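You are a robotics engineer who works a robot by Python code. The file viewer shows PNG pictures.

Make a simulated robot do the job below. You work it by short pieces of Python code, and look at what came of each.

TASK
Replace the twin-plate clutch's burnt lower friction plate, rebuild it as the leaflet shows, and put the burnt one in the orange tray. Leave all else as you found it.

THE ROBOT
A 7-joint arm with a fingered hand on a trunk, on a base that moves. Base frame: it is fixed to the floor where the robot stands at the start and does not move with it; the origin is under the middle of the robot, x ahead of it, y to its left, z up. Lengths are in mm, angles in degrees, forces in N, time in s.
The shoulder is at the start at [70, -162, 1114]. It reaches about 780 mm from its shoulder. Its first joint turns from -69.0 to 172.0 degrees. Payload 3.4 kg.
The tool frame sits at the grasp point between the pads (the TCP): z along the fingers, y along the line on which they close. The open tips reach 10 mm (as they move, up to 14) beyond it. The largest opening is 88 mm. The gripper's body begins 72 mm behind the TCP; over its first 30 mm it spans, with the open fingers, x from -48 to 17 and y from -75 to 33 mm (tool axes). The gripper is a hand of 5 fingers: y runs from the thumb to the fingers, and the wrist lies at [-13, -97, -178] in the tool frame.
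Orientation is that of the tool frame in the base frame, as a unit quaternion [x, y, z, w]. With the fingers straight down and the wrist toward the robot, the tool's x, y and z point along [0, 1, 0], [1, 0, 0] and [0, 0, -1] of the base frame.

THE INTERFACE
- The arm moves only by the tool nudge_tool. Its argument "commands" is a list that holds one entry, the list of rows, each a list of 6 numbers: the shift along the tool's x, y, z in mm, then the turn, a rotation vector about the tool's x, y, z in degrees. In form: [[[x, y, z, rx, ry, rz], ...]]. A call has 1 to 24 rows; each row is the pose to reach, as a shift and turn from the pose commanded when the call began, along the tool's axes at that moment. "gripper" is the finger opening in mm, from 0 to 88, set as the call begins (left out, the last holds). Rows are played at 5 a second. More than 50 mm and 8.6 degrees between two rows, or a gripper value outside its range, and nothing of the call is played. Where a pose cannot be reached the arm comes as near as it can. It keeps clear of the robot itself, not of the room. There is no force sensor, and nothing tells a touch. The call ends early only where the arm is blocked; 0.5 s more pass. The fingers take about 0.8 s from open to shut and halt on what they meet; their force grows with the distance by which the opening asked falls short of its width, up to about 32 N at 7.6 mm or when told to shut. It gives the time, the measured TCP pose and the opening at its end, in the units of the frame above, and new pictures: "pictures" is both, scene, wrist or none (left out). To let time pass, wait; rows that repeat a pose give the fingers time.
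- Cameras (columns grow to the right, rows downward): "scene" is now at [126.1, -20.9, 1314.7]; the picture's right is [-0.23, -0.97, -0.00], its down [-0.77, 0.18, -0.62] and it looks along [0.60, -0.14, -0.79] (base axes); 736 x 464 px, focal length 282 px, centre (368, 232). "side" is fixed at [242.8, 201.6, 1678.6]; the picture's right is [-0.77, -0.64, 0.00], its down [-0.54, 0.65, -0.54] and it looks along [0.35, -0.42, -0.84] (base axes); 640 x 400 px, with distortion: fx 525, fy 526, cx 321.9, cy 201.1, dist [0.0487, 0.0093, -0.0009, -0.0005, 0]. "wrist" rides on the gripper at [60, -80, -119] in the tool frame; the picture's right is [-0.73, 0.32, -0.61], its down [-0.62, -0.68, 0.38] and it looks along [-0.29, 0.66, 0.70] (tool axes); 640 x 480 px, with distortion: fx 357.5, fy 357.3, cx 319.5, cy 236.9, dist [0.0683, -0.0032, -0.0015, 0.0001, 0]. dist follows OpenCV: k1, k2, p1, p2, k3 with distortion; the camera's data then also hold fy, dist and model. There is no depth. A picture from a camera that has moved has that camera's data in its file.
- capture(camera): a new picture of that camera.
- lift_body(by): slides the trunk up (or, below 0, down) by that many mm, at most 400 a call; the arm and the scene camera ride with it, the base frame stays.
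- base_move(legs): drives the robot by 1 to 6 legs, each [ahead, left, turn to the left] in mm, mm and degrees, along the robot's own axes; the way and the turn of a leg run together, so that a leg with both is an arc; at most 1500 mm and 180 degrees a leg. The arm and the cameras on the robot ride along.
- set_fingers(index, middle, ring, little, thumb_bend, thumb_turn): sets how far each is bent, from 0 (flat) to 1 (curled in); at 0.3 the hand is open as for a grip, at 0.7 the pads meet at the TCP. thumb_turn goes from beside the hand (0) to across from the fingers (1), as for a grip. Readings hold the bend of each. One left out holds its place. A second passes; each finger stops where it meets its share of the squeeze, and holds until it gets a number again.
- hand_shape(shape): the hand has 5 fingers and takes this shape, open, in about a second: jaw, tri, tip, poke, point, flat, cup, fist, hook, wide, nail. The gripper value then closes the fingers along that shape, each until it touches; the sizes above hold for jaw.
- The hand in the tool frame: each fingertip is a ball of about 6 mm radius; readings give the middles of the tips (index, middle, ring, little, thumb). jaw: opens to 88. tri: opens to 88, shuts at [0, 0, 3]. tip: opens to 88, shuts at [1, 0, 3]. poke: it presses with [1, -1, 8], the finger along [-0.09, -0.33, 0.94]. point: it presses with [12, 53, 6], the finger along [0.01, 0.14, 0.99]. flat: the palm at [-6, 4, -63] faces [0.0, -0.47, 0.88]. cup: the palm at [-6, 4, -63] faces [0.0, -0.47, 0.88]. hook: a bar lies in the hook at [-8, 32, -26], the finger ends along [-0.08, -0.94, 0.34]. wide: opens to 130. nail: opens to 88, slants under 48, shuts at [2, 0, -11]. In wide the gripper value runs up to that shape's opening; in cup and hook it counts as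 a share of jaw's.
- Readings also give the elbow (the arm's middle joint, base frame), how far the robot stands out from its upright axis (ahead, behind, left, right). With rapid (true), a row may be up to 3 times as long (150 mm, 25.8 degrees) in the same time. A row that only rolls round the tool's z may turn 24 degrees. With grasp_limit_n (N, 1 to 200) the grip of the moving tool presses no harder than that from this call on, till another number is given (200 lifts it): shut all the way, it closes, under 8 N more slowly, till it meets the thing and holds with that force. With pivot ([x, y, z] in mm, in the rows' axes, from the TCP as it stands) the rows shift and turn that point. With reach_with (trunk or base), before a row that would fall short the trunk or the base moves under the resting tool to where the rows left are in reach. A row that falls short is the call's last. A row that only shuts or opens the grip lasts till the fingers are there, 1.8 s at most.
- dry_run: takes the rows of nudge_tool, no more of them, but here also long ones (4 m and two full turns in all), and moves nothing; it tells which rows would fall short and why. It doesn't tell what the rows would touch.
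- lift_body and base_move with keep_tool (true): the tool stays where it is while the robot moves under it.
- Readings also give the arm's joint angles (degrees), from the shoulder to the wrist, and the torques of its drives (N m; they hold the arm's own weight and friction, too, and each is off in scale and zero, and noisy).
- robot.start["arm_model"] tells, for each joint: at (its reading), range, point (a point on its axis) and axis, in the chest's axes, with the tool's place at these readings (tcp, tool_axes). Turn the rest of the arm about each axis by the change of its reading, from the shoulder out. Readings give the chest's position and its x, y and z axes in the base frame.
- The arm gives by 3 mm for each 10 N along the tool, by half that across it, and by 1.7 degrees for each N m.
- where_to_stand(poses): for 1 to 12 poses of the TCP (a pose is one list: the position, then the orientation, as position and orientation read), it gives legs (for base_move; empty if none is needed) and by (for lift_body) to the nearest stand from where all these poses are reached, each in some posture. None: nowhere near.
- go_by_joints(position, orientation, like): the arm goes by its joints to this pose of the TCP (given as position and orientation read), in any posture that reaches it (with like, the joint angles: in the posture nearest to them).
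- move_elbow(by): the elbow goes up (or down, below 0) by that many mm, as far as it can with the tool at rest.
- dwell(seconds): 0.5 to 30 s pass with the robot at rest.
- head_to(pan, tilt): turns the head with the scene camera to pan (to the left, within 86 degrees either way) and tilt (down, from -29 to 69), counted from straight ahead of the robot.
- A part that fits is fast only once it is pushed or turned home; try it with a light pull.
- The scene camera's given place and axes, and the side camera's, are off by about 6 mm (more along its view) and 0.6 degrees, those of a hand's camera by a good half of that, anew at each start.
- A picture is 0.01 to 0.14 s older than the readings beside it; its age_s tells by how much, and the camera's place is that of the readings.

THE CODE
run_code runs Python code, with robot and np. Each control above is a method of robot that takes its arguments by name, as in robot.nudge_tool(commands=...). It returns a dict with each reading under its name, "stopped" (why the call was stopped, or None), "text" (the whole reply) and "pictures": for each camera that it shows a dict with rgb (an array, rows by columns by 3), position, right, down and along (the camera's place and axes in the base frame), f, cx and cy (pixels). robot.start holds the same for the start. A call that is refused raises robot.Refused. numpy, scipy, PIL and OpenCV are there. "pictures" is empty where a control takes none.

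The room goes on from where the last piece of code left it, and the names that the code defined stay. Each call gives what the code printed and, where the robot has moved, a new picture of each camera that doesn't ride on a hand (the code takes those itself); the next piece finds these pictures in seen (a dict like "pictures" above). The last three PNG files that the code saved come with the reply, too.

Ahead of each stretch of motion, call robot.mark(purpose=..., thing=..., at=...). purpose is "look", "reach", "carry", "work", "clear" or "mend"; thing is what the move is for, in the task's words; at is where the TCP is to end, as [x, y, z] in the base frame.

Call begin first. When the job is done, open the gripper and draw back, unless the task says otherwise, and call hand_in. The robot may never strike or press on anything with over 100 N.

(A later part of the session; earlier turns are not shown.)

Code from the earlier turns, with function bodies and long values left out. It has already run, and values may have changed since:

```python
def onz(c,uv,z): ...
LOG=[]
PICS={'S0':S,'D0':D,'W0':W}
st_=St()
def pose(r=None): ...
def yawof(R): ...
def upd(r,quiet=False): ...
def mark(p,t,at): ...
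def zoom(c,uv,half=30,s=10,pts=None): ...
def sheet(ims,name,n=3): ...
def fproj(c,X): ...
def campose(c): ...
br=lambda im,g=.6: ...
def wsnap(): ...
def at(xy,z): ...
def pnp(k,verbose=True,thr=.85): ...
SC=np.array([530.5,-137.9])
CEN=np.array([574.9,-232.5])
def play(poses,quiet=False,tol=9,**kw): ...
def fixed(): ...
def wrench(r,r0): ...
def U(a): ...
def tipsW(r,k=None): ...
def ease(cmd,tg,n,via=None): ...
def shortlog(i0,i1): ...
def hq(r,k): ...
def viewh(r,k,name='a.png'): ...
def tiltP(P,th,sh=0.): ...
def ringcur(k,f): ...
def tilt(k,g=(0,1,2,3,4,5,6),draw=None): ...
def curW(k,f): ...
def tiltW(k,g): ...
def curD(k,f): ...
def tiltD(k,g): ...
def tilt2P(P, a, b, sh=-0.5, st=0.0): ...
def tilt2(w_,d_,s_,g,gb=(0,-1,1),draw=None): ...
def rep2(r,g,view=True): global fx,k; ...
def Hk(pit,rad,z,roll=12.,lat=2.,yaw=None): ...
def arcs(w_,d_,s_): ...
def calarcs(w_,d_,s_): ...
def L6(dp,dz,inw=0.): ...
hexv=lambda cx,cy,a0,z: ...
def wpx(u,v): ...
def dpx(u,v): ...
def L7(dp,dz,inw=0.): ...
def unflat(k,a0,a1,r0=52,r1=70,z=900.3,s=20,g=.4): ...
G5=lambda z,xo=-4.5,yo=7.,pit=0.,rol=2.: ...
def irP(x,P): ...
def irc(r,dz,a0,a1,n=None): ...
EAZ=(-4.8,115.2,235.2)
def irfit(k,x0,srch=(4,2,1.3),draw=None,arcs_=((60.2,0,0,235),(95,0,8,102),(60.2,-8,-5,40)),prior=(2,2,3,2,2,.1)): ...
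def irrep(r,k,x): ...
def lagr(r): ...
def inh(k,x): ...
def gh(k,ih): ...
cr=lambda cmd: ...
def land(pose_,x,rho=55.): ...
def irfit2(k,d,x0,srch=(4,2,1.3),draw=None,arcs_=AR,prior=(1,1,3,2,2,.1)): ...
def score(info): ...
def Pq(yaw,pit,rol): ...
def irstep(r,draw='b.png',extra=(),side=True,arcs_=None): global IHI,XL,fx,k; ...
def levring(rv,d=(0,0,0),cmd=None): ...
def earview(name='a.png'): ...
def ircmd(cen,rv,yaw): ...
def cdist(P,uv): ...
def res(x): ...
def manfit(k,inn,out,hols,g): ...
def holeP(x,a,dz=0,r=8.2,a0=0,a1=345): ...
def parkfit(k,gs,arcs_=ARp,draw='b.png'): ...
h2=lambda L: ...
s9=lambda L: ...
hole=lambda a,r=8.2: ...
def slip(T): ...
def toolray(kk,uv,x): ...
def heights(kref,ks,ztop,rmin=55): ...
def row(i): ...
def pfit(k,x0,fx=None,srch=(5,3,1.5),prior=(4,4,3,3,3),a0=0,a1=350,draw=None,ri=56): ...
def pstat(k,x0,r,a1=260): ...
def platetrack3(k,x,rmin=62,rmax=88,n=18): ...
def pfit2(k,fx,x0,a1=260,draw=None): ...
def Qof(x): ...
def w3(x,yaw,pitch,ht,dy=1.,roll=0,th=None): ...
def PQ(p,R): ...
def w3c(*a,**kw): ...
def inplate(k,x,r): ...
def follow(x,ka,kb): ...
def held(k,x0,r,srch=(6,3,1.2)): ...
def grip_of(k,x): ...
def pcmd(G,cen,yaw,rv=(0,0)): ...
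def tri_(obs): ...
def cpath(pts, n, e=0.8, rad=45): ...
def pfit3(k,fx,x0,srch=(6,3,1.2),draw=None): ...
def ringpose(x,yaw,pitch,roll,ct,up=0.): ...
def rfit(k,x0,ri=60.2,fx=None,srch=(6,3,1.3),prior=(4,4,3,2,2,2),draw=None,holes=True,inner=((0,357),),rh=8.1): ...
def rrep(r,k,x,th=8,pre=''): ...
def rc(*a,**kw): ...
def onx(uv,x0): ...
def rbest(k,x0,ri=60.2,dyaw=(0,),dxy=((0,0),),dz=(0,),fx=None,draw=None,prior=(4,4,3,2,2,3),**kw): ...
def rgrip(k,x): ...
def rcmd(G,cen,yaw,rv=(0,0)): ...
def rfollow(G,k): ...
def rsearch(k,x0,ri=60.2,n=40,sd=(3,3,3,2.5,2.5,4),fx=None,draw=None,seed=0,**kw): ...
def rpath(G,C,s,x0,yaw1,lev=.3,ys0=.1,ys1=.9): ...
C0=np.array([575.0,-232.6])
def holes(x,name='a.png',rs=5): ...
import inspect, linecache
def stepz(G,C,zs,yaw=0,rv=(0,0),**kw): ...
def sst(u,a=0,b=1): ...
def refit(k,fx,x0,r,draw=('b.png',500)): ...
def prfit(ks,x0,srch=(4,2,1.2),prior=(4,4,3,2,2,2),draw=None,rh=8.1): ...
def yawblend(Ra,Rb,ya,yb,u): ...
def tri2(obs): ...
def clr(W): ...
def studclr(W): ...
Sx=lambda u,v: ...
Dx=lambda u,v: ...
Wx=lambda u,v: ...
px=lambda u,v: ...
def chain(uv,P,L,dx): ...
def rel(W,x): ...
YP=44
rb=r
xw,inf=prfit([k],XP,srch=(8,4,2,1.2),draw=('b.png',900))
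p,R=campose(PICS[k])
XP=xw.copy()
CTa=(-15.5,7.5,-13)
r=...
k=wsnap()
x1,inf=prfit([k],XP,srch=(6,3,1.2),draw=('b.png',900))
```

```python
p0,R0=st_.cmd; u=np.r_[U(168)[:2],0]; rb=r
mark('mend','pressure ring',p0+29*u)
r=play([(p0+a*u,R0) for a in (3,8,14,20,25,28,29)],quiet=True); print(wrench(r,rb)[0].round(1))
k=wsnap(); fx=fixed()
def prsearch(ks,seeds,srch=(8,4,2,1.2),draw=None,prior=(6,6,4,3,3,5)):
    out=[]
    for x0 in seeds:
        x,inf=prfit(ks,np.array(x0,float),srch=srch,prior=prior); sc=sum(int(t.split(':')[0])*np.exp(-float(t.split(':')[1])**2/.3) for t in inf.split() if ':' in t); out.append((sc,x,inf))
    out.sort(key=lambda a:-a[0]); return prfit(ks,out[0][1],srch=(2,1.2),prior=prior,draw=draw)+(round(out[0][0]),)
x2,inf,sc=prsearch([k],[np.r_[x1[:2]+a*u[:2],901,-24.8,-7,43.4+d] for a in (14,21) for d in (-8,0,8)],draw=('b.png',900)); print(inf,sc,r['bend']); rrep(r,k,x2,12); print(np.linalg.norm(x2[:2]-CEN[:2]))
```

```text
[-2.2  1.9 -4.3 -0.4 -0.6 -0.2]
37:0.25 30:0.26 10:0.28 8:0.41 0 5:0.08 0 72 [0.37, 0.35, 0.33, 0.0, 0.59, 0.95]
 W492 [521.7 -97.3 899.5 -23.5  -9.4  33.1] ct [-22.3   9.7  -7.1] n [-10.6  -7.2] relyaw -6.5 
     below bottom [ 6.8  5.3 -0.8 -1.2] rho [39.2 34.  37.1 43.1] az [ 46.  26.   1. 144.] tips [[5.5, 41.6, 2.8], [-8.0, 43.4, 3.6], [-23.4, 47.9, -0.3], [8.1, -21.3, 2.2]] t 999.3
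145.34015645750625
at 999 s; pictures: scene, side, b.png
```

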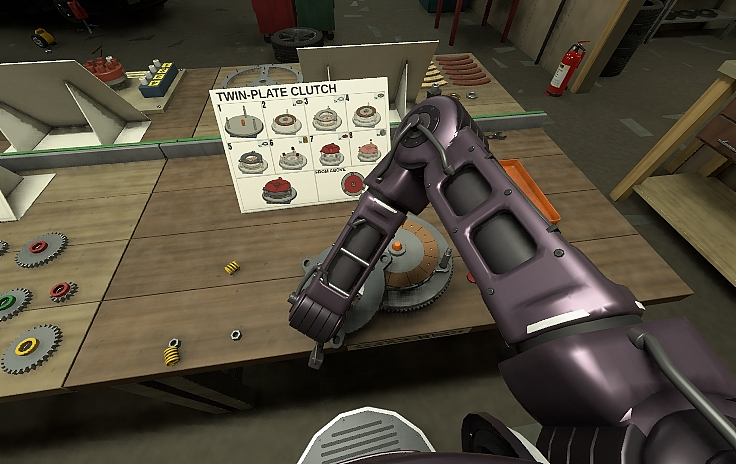

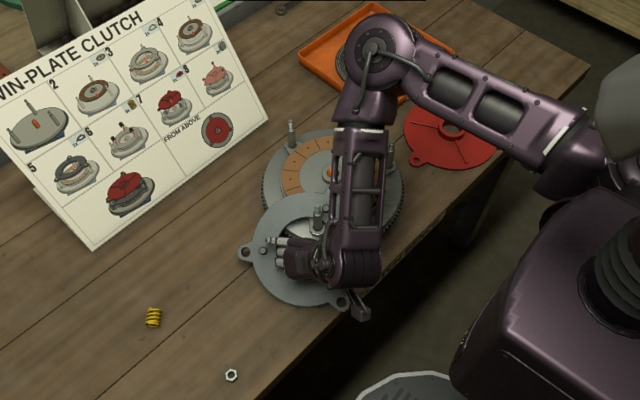

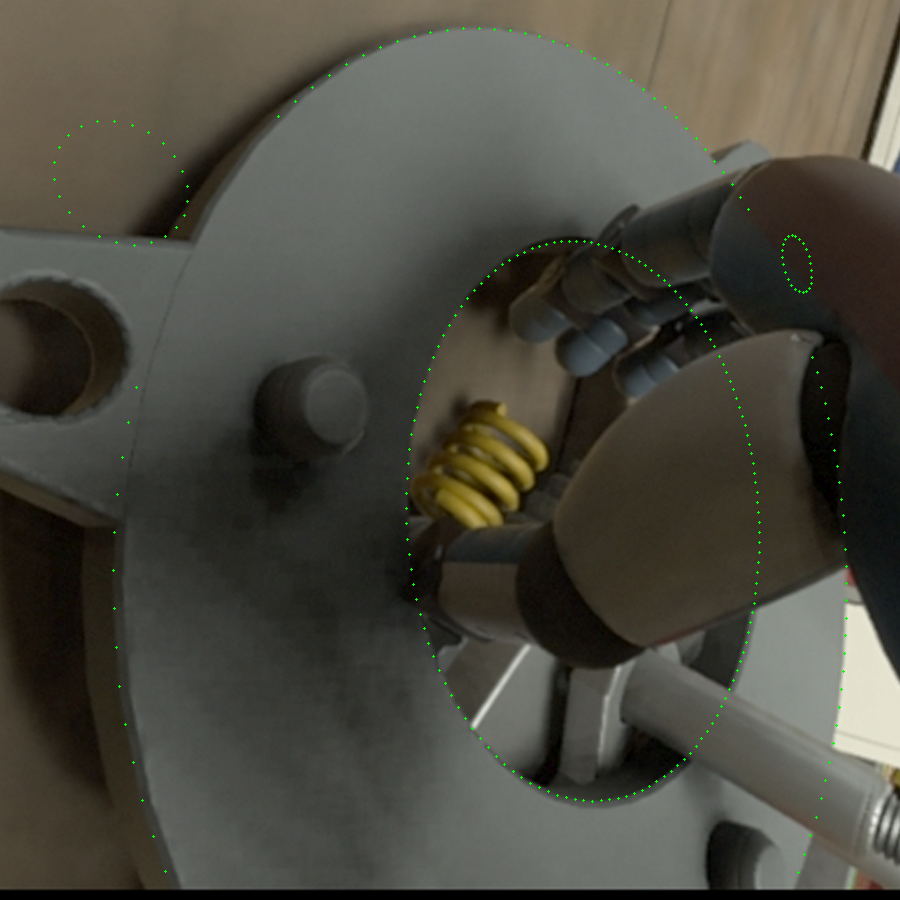

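```python
x2,inf,sc=prsearch([k]+list(fx),[np.r_[x2[:5],a] for a in (44,48,52)],srch=(5,3,1.2),draw=('b.png',600)); print(x2,inf,sc)
x2w,inf=prfit([k],x2,srch=(4,2,1.2)); print(x2w,inf)
XP=(x2+x2w)/2
ent=np.array([(5.5,41.6,2.8),(-9,42,3.5),(-23.4,47.9,-.3),(-45,63,-31),(12.3,-25.3,1.8)]); fin=np.array([(6.5,59,-2),(-10,62,1),(-24,59,-2.5),(-45,63,-31),(10,-39,3.)])
for CT in ((-8,6,-23),(-11,5,-23),(-11,5,-26)):
  print(CT)
  for yw in (38,42,46,50):
    p_,R_=ringpose(XP,yw,4,-11,CT)
    print(' ',yw,clr(ent@R_.T+p_),'|',clr(fin@R_.T+p_))
  print(rel(ent@R_.T+p_,XP),rel(fin@R_.T+p_,XP))
```

```text
[521.37 -98.07 899.3  -22.59  -8.85  46.17] 31:0.37 27:0.24 4:0.92 0 0 9:0.53 0 61:0.44 16:0.39 36:0.22 18:0.37 19:0.54 24:0.33 24:0.32 77:0.38 28:0.54 7:0.36 30:0.50 21:0.40 24:0.29 11:0.38 253
[521.4  -96.97 899.65 -23.64  -9.1   45.81] 37:0.20 31:0.28 8:0.24 8:0.28 0 14:0.28 0
(-8, 6, -23)
  38 fw [13, 3, -1, 6] ear 20 stud 33 tab 8 S3 9 | fw [25, 14, 6, 4] ear 27 stud 38 tab 8 S3 24
  42 fw [15, 5, 1, 4] ear 19 stud 31 tab 7 S3 9 | fw [27, 17, 9, 1] ear 26 stud 37 tab 7 S3 24
  46 fw [16, 7, 4, 1] ear 17 stud 30 tab 7 S3 9 | fw [29, 20, 12, -2] ear 24 stud 35 tab 6 S3 25
  50 fw [18, 9, 7, -1] ear 16 stud 28 tab 6 S3 8 | fw [31, 22, 15, -5] ear 23 stud 33 tab 5 S3 25
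('rho', [35, 35, 45, 68, 37], 'bb', [18, 16, 10, -23, 14]) ('rho', [52, 55, 55, 68, 49], 'bb', [15, 15, 9, -23, 14])
(-11, 5, -23)
  38 fw [16, 6, 1, 8] ear 22 stud 35 tab 6 S3 11 | fw [27, 16, 8, 6] ear 28 stud 40 tab 6 S3 24
  42 fw [17, 7, 4, 6] ear 21 stud 33 tab 6 S3 10 | fw [29, 19, 11, 4] ear 27 stud 38 tab 5 S3 24
  46 fw [19, 9, 6, 4] ear 19 stud 32 tab 5 S3 10 | fw [31, 22, 14, 1] ear 26 stud 36 tab 4 S3 24
  50 fw [20, 11, 9, 2] ear 18 stud 30 tab 4 S3 10 | fw [33, 24, 17, -2] ear 24 stud 34 tab 3 S3 25
('rho', [36, 35, 45, 67, 37], 'bb', [19, 17, 11, -22, 15]) ('rho', [54, 55, 55, 67, 49], 'bb', [16, 16, 9, -22, 14])
(-11, 5, -26)
  38 fw [14, 4, -1, 6] ear 21 stud 33 tab 4 S3 11 | fw [25, 15, 6, 5] ear 27 stud 39 tab 4 S3 23
  42 fw [16, 6, 2, 4] ear 19 stud 32 tab 3 S3 10 | fw [28, 17, 10, 2] ear 26 stud 37 tab 3 S3 24
  46 fw [17, 8, 5, 2] ear 18 stud 30 tab 2 S3 10 | fw [30, 20, 13, -1] ear 25 stud 35 tab 1 S3 24
  50 fw [18, 10, 7, 0] ear 17 stud 29 tab 2 S3 9 | fw [32, 23, 16, -4] ear 24 stud 33 tab 0 S3 25
('rho', [36, 35, 45, 67, 37], 'bb', [22, 20, 14, -19, 18]) ('rho', [53, 55, 55, 67, 49], 'bb', [19, 19, 12, -19, 17])
at 999 s; pictures: b.png
```

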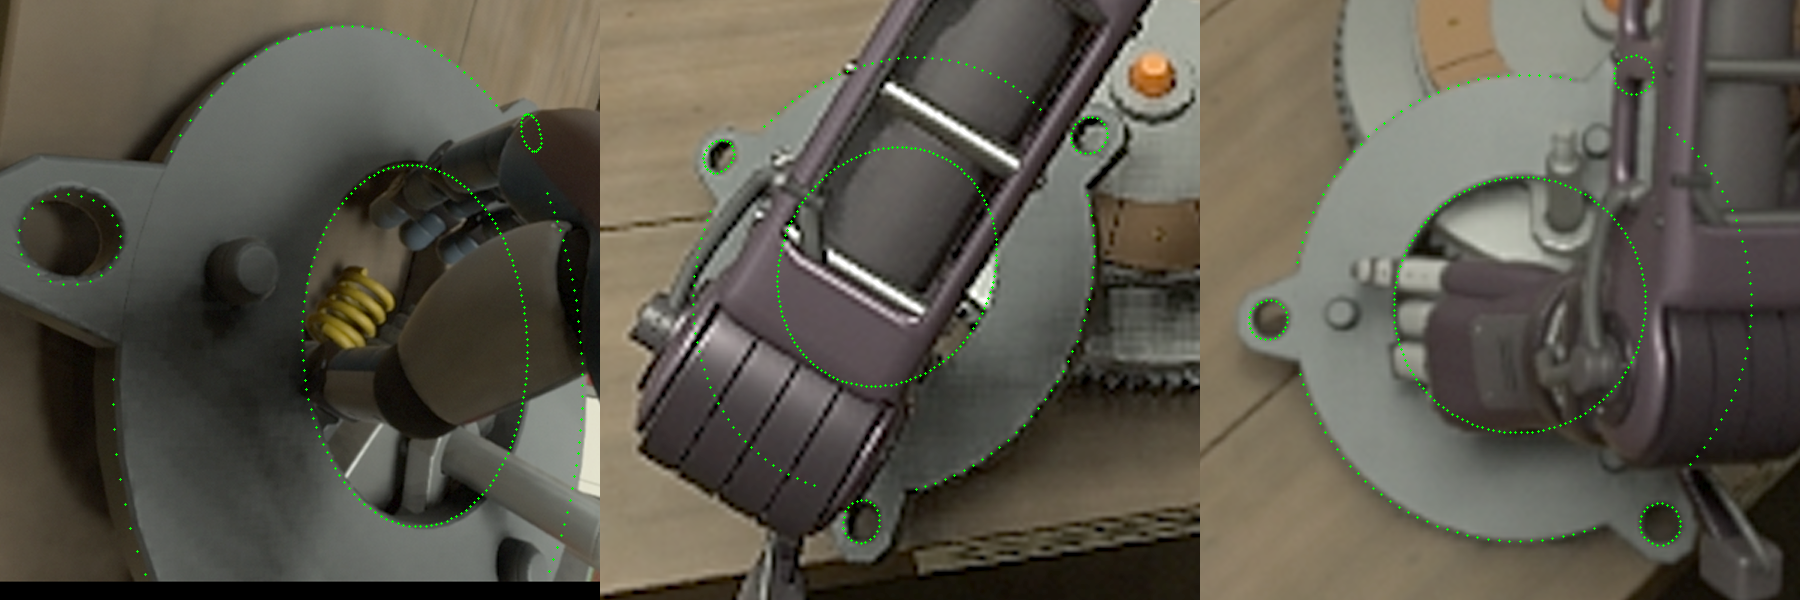

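```python
YP=42; CT=(-10,7,-26.5); pnp(k); x2w,inf=prfit([k],XP,srch=(4,2,1.2)); XP=(XP+2*x2w)/3; print(x2w)
dP=np.array([-.3,-.8,1.]); p,R=campose(PICS[k]); dR=R@st_.cmd[1].T; print(p-st_.cmd[0])
tg=rc(XP,YP,3,-11,CT); via=rc(XP,YP,3,-11,(-12.5,7.5,-12))[0]
ps=ease(st_.cmd,tg,8,via=via); mark('mend','pressure ring',tg[0])
for p_,R_ in ps: print(clr(ent@R_.T+p_),rel(ent@R_.T+p_,XP)[1])
r=play(ps,quiet=True); print(wrench(r,rb)[0].round(1))
k=wsnap(); x1,inf=prfit([k],XP,srch=(6,3,1.2),draw=('b.png',900)); print(inf,r['bend']); rrep(r,k,x1,12); print(clr(tipsW(r,k)),r['fingertips'][3])
```

```text
W492 n 10 med 0.18 sg [0.54 0.54 0.59] tcp [501.03 -96.21 884.11] -cmd [ 0.47 -0.96  1.23] rot [ 0.24  0.58 -0.18]
[521.33 -97.97 899.25 -23.55  -9.23  45.58]
[ 0.47 -0.96  1.23]
fw [32, 22, 18, 23] ear 36 stud 49 tab 10 S3 9 [40, 33, 38, 59, 49]
fw [30, 20, 16, 21] ear 35 stud 48 tab 10 S3 9 [39, 33, 39, 60, 47]
fw [27, 17, 13, 17] ear 32 stud 45 tab 10 S3 9 [38, 33, 40, 62, 44]
fw [24, 14, 10, 13] ear 28 stud 41 tab 9 S3 10 [37, 34, 41, 63, 41]
fw [20, 11, 7, 9] ear 24 stud 37 tab 8 S3 10 [36, 34, 43, 64, 39]
fw [17, 8, 4, 6] ear 21 stud 34 tab 6 S3 9 [36, 34, 43, 65, 38]
fw [15, 6, 2, 4] ear 19 stud 32 tab 4 S3 9 [35, 35, 44, 66, 37]
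fw [14, 5, 1, 3] ear 19 stud 31 tab 3 S3 9 [35, 35, 44, 66, 37]
[-1.5  3.1 -3.7 -0.2 -0.4 -0.3]
60:0.25 29:0.26 3:0.59 1:0.96 7:0.56 5:0.27 0 [0.37, 0.39, 0.36, 0.0, 0.34, 0.87]
 W493 [520.3 -97.2 899.5 -23.5  -9.1  46.8] ct [ -9.    5.6 -27.6] n [-10.8  -2.4] relyaw 7.2 
     below bottom [22.1 18.8 14.9 22.3] rho [35.6 32.5 41.2 49.9] az [ 17. -11. -23. 143.] tips [[5.5, 41.6, 2.8], [-11.3, 38.4, 2.8], [-21.7, 43.9, 0.6], [29.4, -31.0, 1.5]] t 1001.6
fw [14, 2, -1, 16] ear 25 stud 36 tab 4 S3 9 [-44.9, 64.0, -30.4]
at 1002 s; pictures: scene, side, b.png
```

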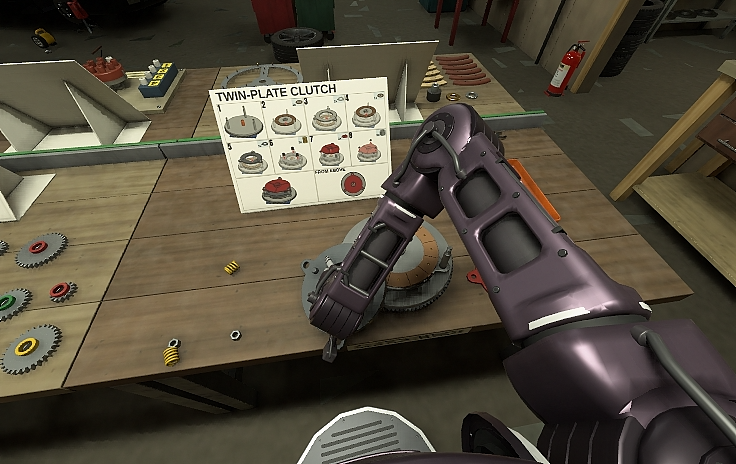

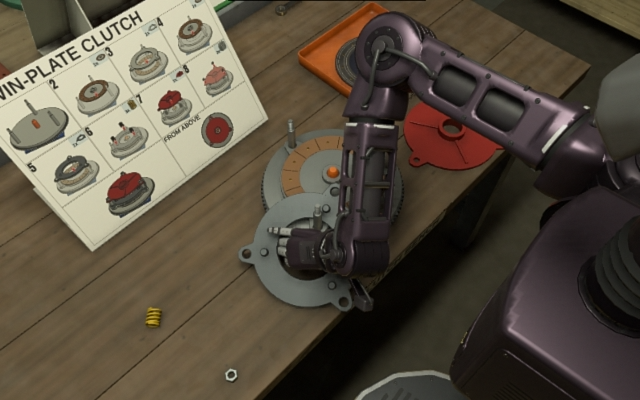

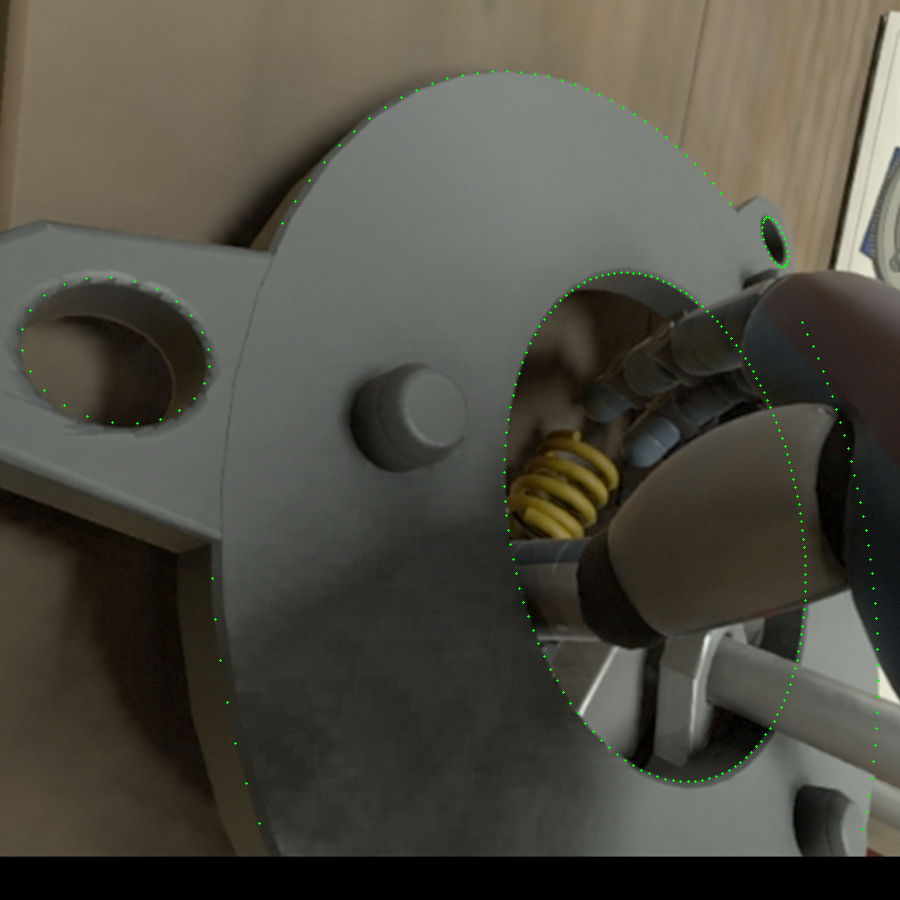

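```python
T=tipsW(r,k); print(T)
fx=fixed()
d0=PICS['D163']; print('blue corner',[onz(d0,np.array([334.,254.]),z).round() for z in (850,858,866)])
t=[br(zoom(PICS[kk],(320,255),30,10,pts=fproj(PICS[kk],T[[0,1,2,4]])),.45) for kk in ('D163','D165','D168',fx[1])]
t+=[br(zoom(PICS[kk],(350,305),30,10,pts=fproj(PICS[kk],T[[0,1,2,4]])),.45) for kk in ('S163',fx[0])]
sheet(t,'a.png',3)
t=[br(zoom(PICS[kk],np.clip(fproj(PICS[kk],T[[4]])[0],90,390),90,4,pts=fproj(PICS[kk],T[[0,1,2,4]])),.4) for kk in ('W483','W486','W487','W490')]
sheet(t,'b.png',2)
```

```text
[[ 546.   -82.9  860. ]
 [ 553.8  -94.4  870. ]
 [ 563.7  -95.7  876.5]
 [ 585.6  -79.5  910.6]
 [ 476.2 -114.1  861.5]]
blue corner [array([ 493., -139.,  850.]), array([ 491., -136.,  858.]), array([ 489., -133.,  866.])]
at 1002 s; pictures: a.png, b.png
```

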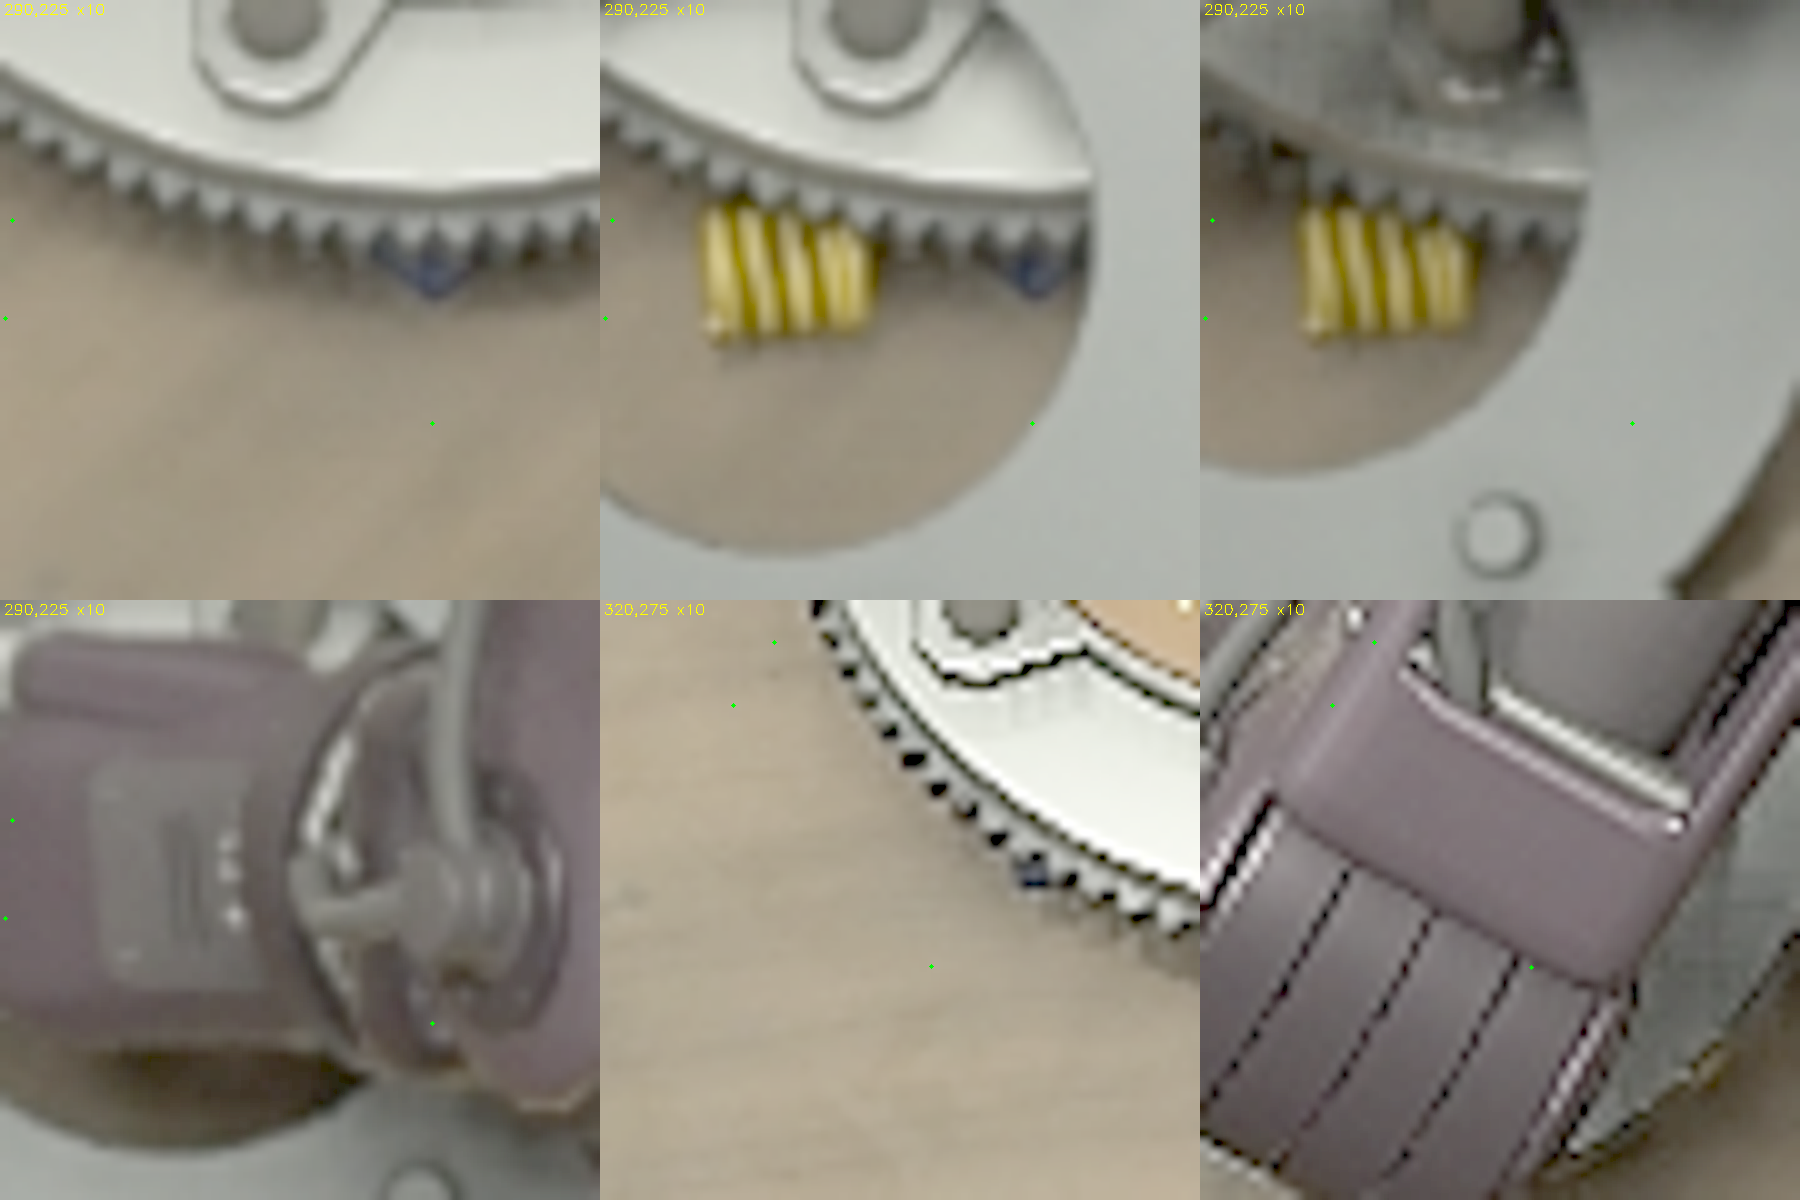

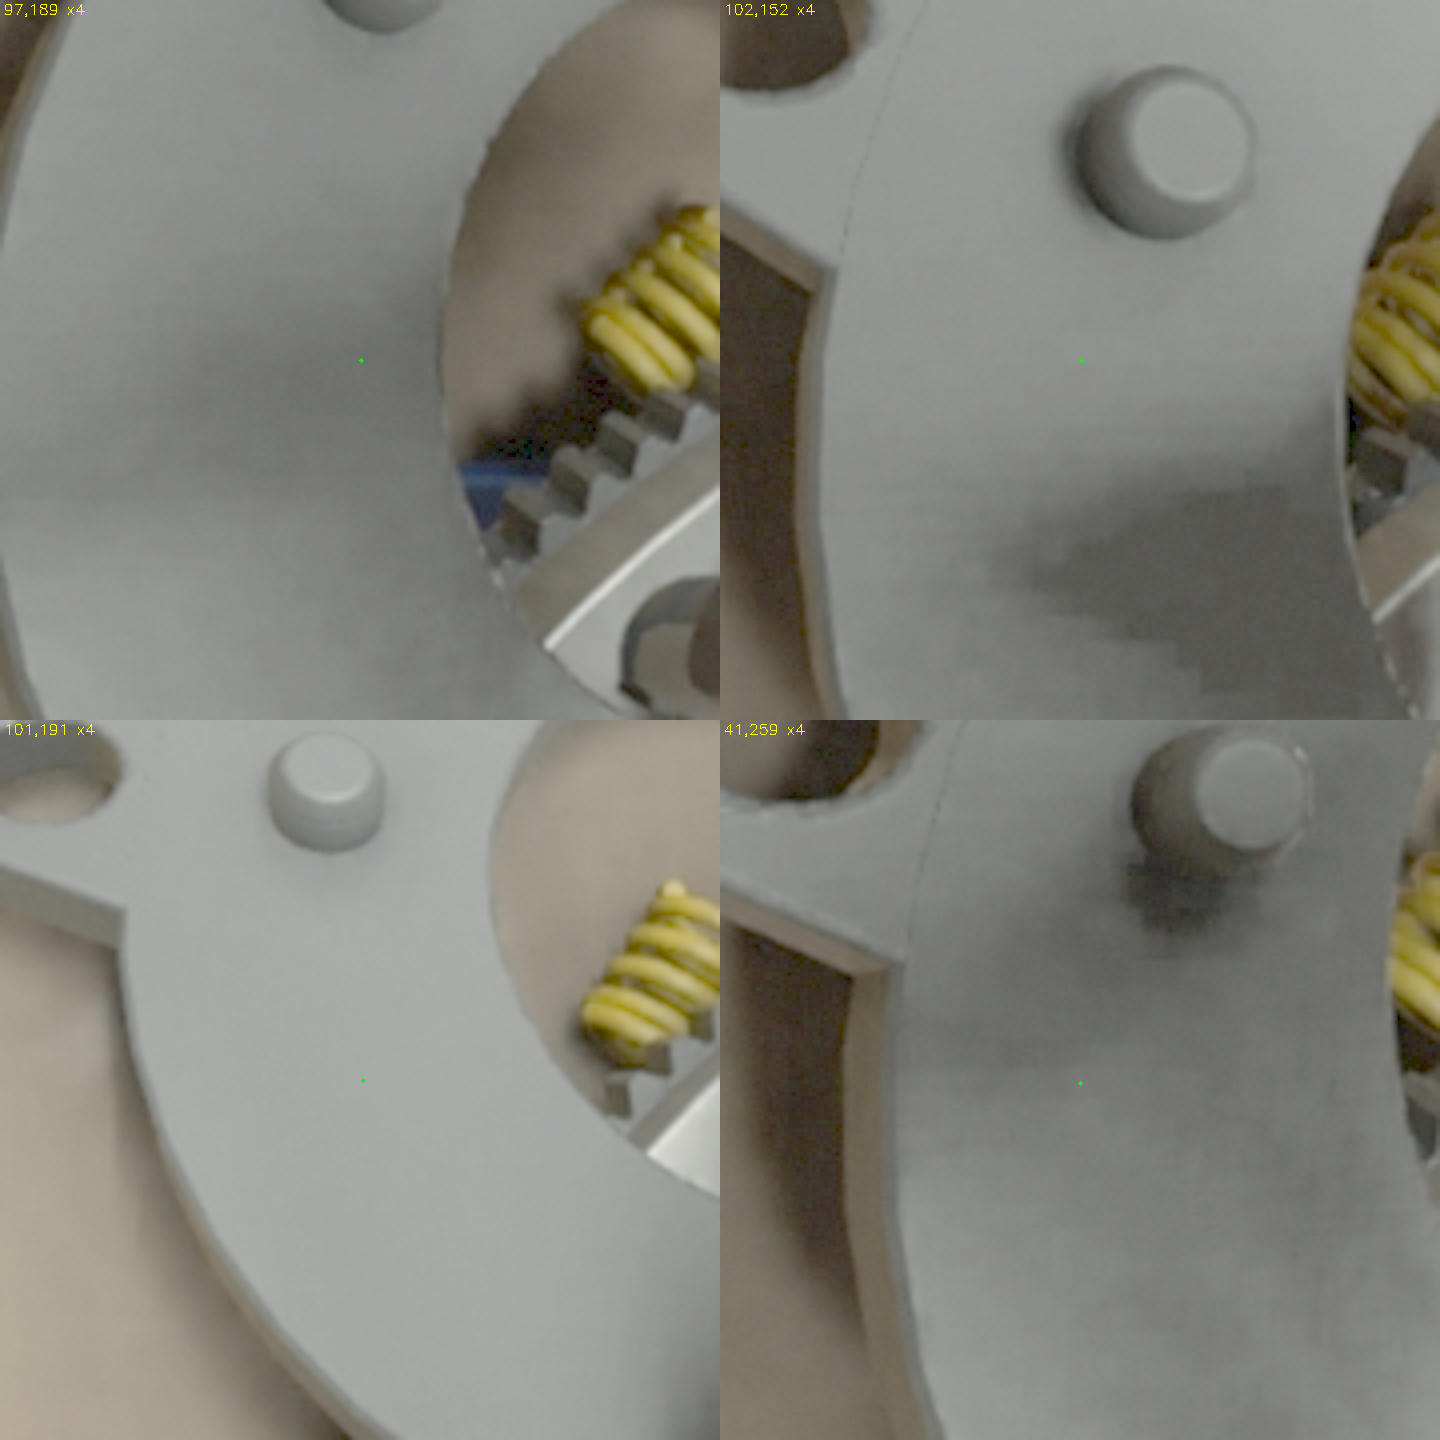

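```python
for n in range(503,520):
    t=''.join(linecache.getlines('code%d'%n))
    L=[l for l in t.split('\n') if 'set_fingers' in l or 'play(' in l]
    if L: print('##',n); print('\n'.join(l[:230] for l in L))
for l in LOG:
    if 896<l['time']<918:
        p_,R_=pose(l); T_=np.array(l['fingertips']).round().astype(int)
        print(l['time'],p_.round(1),round(yawof(R_)),np.degrees(R_[2,:2]).round(1),l.get('bend'),T_[[0,1,2,4]].tolist())
```

```text
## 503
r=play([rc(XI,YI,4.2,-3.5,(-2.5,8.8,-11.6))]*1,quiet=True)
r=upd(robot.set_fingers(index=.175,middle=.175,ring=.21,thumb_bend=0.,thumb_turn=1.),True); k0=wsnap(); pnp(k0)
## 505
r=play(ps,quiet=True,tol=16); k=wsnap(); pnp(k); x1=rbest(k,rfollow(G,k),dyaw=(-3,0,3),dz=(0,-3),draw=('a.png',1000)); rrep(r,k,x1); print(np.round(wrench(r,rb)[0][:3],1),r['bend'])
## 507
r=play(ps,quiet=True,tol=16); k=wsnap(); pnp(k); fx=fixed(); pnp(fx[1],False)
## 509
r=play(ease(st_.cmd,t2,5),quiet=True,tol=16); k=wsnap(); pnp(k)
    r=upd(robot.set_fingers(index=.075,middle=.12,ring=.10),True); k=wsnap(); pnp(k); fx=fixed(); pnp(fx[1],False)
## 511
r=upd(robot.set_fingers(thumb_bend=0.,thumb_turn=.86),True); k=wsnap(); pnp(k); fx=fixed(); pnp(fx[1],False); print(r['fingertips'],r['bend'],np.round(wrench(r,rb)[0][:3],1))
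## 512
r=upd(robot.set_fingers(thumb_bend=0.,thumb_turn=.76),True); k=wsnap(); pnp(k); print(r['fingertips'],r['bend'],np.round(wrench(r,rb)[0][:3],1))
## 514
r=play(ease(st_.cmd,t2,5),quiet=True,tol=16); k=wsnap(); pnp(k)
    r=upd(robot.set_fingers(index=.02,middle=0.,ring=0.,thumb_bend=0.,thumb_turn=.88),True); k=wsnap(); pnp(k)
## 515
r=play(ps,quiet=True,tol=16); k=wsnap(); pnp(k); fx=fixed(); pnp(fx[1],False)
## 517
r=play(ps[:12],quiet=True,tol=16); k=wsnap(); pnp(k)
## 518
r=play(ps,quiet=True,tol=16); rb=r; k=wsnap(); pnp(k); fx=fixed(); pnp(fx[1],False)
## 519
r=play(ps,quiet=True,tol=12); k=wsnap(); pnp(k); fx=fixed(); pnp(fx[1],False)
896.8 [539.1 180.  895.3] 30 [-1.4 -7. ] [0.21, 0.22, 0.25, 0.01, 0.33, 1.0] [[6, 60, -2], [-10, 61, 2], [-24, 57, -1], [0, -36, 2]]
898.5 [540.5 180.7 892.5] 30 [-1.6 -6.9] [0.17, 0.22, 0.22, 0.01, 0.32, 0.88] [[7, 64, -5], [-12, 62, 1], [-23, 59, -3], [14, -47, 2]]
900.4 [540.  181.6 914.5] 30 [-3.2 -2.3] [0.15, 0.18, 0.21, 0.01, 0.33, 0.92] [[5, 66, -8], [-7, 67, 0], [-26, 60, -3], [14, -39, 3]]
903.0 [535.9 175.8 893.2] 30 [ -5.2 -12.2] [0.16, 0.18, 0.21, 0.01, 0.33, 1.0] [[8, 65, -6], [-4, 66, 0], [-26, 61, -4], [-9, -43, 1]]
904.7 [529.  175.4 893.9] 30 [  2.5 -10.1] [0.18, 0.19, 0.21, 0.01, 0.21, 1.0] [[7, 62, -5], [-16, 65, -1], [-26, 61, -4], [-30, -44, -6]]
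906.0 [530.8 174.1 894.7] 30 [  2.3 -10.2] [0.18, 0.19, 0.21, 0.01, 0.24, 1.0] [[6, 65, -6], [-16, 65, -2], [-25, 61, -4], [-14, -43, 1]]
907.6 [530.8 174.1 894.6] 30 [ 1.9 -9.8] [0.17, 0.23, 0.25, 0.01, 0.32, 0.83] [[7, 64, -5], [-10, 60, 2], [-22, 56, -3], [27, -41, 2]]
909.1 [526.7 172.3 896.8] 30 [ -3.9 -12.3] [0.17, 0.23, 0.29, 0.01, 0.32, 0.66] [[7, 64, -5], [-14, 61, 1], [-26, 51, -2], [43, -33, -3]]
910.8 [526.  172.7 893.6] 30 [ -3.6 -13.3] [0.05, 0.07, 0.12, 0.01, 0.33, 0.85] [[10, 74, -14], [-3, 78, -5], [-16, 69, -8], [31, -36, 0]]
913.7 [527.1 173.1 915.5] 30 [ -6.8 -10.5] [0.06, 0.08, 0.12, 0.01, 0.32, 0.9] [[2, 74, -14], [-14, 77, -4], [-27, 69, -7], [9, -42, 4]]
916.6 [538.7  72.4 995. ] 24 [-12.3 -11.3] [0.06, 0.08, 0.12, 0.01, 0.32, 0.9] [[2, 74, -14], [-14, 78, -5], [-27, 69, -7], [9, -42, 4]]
at 1002 s; pictures: none, as the robot has not moved
```

```python
rb=r
r=upd(robot.set_fingers(index=.14,middle=.13,ring=.15,thumb_bend=0.,thumb_turn=.92),True)
k=wsnap(); x2,inf,sc=prsearch([k],[x1+[0,0,0,0,0,d] for d in (-6,0,6)],draw=('b.png',900)); print(inf,sc,r['bend']); rrep(r,k,x2,12); print(wrench(r,rb)[0].round(1)); print(clr(tipsW(r,k)),r['fingertips'][3])
```

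```text
57:0.41 29:0.28 4:0.24 3:0.27 12:0.25 13:0.26 0 79 [0.18, 0.28, 0.28, 0.0, 0.32, 0.87]
 W494 [520.  -98.4 899.2 -23.6  -9.2  47.2] ct [ -8.8   8.1 -29.8] n [-11.   -2.4] relyaw 8.4 
     below bottom [16.8 23.3 16.  22.7] rho [54.7 43.3 45.3 57. ] az [ 13. -10. -22. 153.] tips [[6.0, 63.1, -5.7], [-11.8, 51.8, 4.9], [-22.2, 50.5, -0.5], [26.5, -39.6, 0.8]] t 1002.6
[2.  2.1 2.5 0.2 0.1 0.4]
fw [26, 3, -1, 13] ear 34 stud 43 tab 5 S3 19 [-44.9, 64.0, -30.4]
at 1003 s; pictures: scene, side, b.png
```

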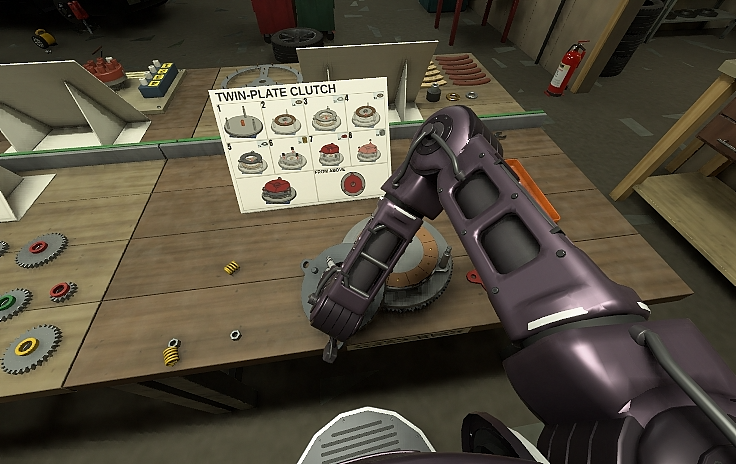

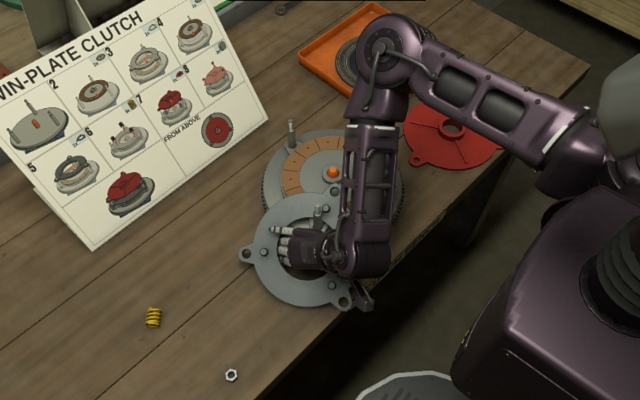

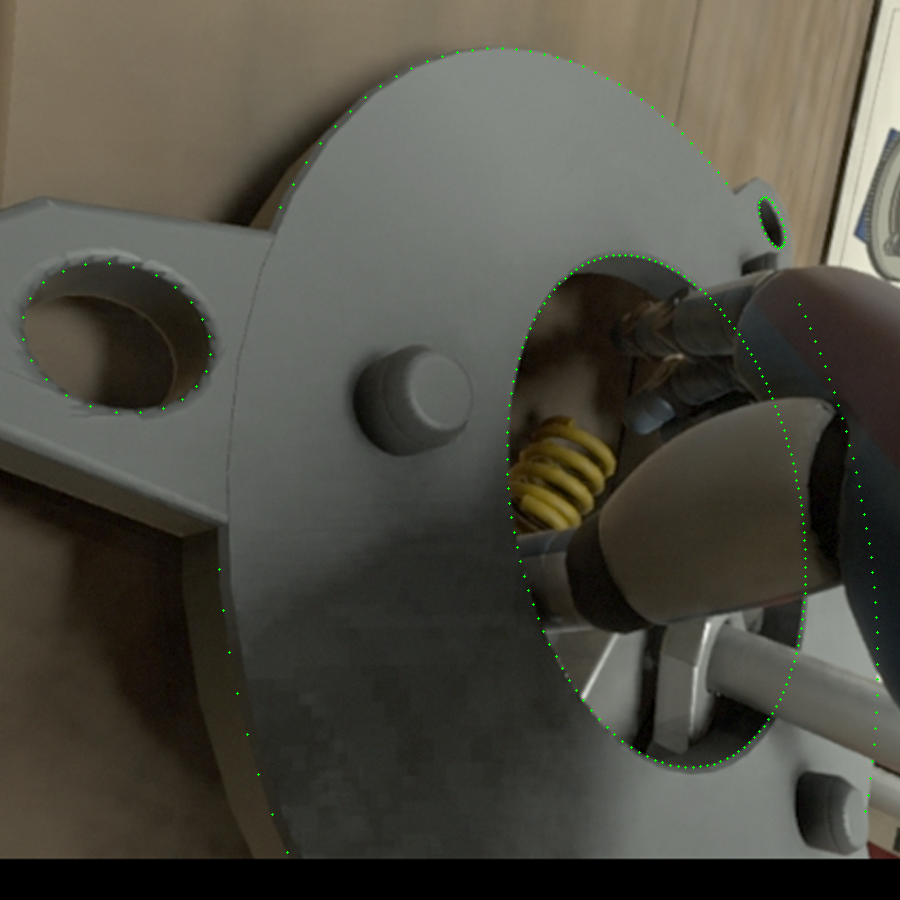

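```python
G=rgrip(k,x2); mark('mend','pressure ring',rcmd(G,at(C0,955),0)[0])
p0,R0=st_.cmd; u=np.r_[U(-72)[:2],0]
r=play([(p0+[0,0,h]+u*a,R0) for h,a in ((1.5,0),(3.5,0),(6,0),(9,0),(12,0),(15.5,.5),(19,1.5),(22,2.5),(24,3))],quiet=True,tol=16)
k=wsnap(); fx=fixed(); xg=rfollow(G,k); print(xg)
x3,inf,sc=prsearch([k]+list(fx),[xg+[0,0,dz,0,0,d] for d in (-10,0,10,20) for dz in (0,-4)],srch=(10,6,3,1.2),draw=('b.png',600)); print(inf,sc,r['bend']); rrep(r,k,x3,12); print(wrench(r,rb)[0].round(1),r['fingertips'][3]); print(clr(tipsW(r,k)))
```

```text
[522.6  -99.05 919.76 -24.39  -8.52  47.53]
5:0.30 2:0.13 3:0.30 2:0.29 3:0.75 5:0.33 0 61:0.50 4:0.45 12:0.60 27:0.34 10:0.34 13:0.56 17:0.49 109:0.25 36:0.22 12:0.41 32:0.53 24:0.23 24:0.20 14:0.61 274 [0.14, 0.21, 0.27, 0.0, 0.32, 0.83]
 W495 [ 527.9 -101.   904.6   -7.1   -6.7   49.1] ct [ -4.5  14.1 -15.4] n [-24.  -12.4] relyaw 10.2 
     below bottom [11.9 14.   2.7  6.3] rho [48.9 45.5 42.7 56.7] az [ 11. -13. -26. 159.] tips [[7.5, 66.5, -6.8], [-8.7, 62.6, 4.2], [-19.8, 54.2, -1.3], [28.1, -32.8, 1.5]] t 1004.9
[-0.1 -4.8 17.6  0.5 -0.7  0.3] [-44.9, 64.0, -30.4]
fw [28, 10, 3, 11] ear 32 stud 44 tab 24 S3 27
at 1005 s; pictures: scene, side, b.png
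```

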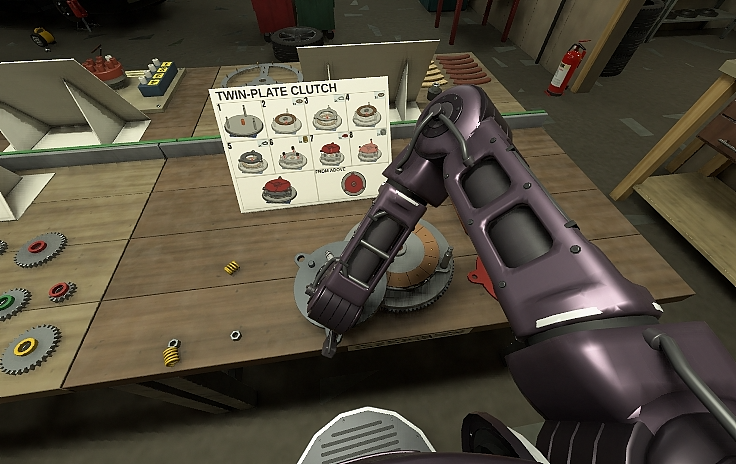

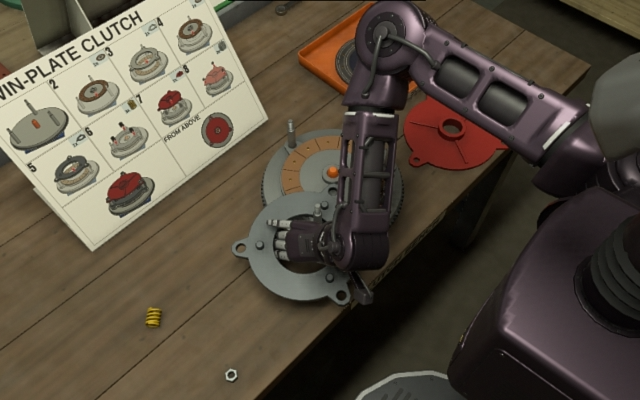

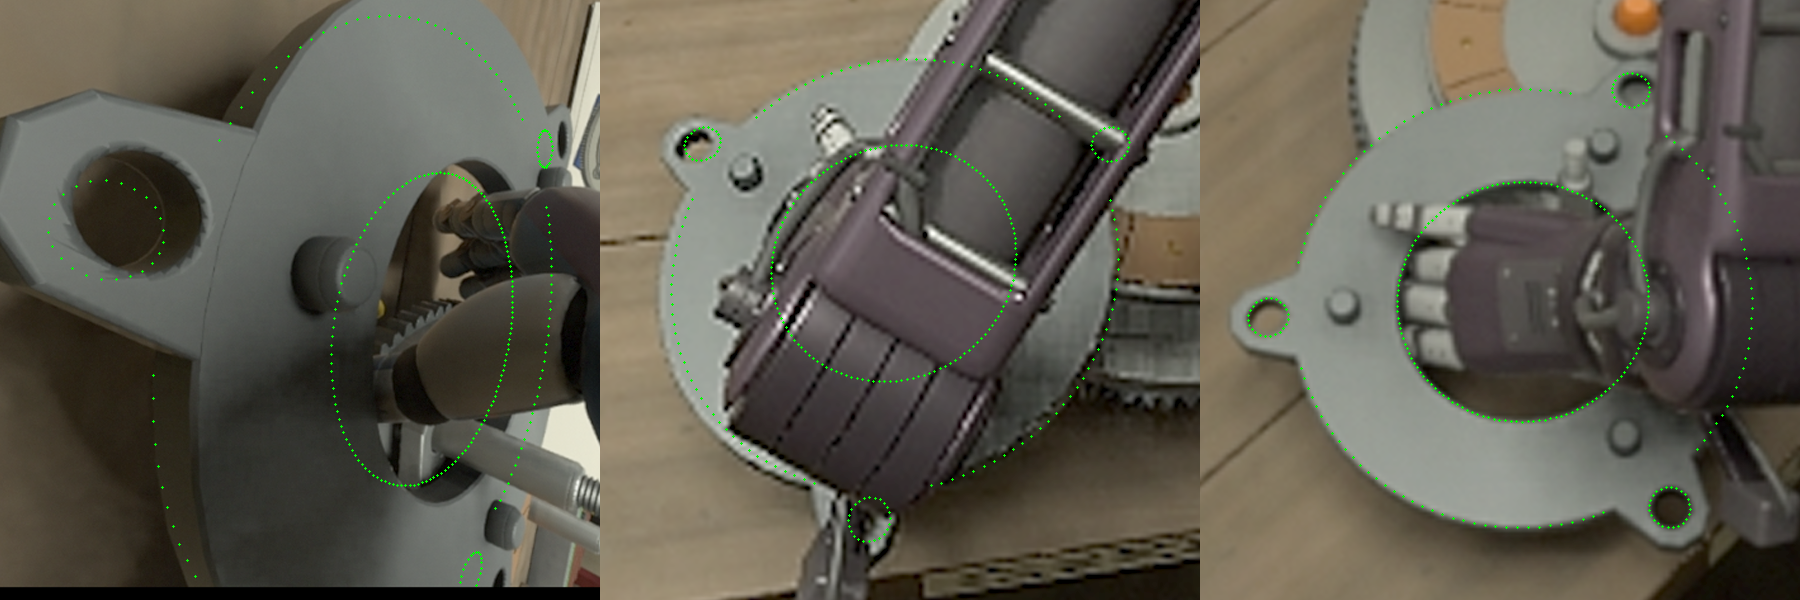

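```python
v=x3[:3]-PICS[fx[1]]['position']; v/=-v[2]
seeds=[np.r_[x3[:3]-v*dz,tx,ty,49] for dz in (9,15) for tx,ty in ((-7,-6.7),(-3,-3),(-11,-4))]
x3,inf,sc=prsearch([k]+list(fx),seeds,srch=(14,8,4,2,1.2),draw=('b.png',600)); print(inf,sc,r['bend']); rrep(r,k,x3,12)
x3w,inf=prfit([k],x3,srch=(6,3,1.2)); print(inf); rrep(r,k,x3w,12)
def gap(x):
    P=np.vstack([irP(x,irc(r_,-12,0,355)) for r_ in (52,60,70,80,95)]+[irP(x,np.array([np.r_[r_*U(a)[:2],-12] for a in EAZ for r_ in (105,120)]))]); d=np.linalg.norm(P[:,:2]-CEN[:2],axis=1)
    fl=np.where(d<9.5,933,np.where(d<19.8,918.7,np.where(d<92,910.7,np.where(d<95,906.7,np.where(d<127,894.6,850))))); i=(P[:,2]-fl).argmin(); return round((P[:,2]-fl)[i],1),P[i].round()
print(gap(x3w),'stud',(Qof(x3w).T@(at(SC,x3w[2])-x3w[:3])).round())
```

```text
29:0.55 27:0.34 8:0.20 3:0.65 10:0.29 16:0.18 5:0.58 63:0.44 34:0.45 31:0.28 28:0.42 20:0.55 18:0.30 11:0.31 112:0.27 36:0.10 13:0.34 35:0.30 24:0.25 19:0.55 15:0.59 374 [0.14, 0.21, 0.27, 0.0, 0.32, 0.83]
 W495 [522.9 -97.1 917.8  -7.2  -3.1  48.5] ct [ -6.7   9.9 -29.2] n [-26.2  -9.7] relyaw 9.6 
     below bottom [23.6 25.1 13.8 23.5] rho [51.3 50.2 47.4 52.1] az [  4. -19. -30. 163.] tips [[7.5, 66.5, -6.8], [-8.7, 62.6, 4.2], [-19.8, 54.2, -1.3], [28.1, -32.8, 1.5]] t 1004.9
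30:0.30 25:0.41 7:0.23 4:0.46 8:0.42 11:0.18 6:0.54
 W495 [522.6 -97.2 917.9  -7.2  -2.9  48.5] ct [ -6.7   9.6 -29.3] n [-26.3  -9.5] relyaw 9.6 
     below bottom [23.7 25.2 13.9 23.9] rho [51.7 50.5 47.7 51.8] az [  4. -19. -30. 163.] tips [[7.5, 66.5, -6.8], [-8.7, 62.6, 4.2], [-19.8, 54.2, -1.3], [28.1, -32.8, 1.5]] t 1004.9
(np.float64(2.4), array([ 541., -147.,  913.])) stud [  8. -40.  -6.]
at 1005 s; pictures: b.png
```

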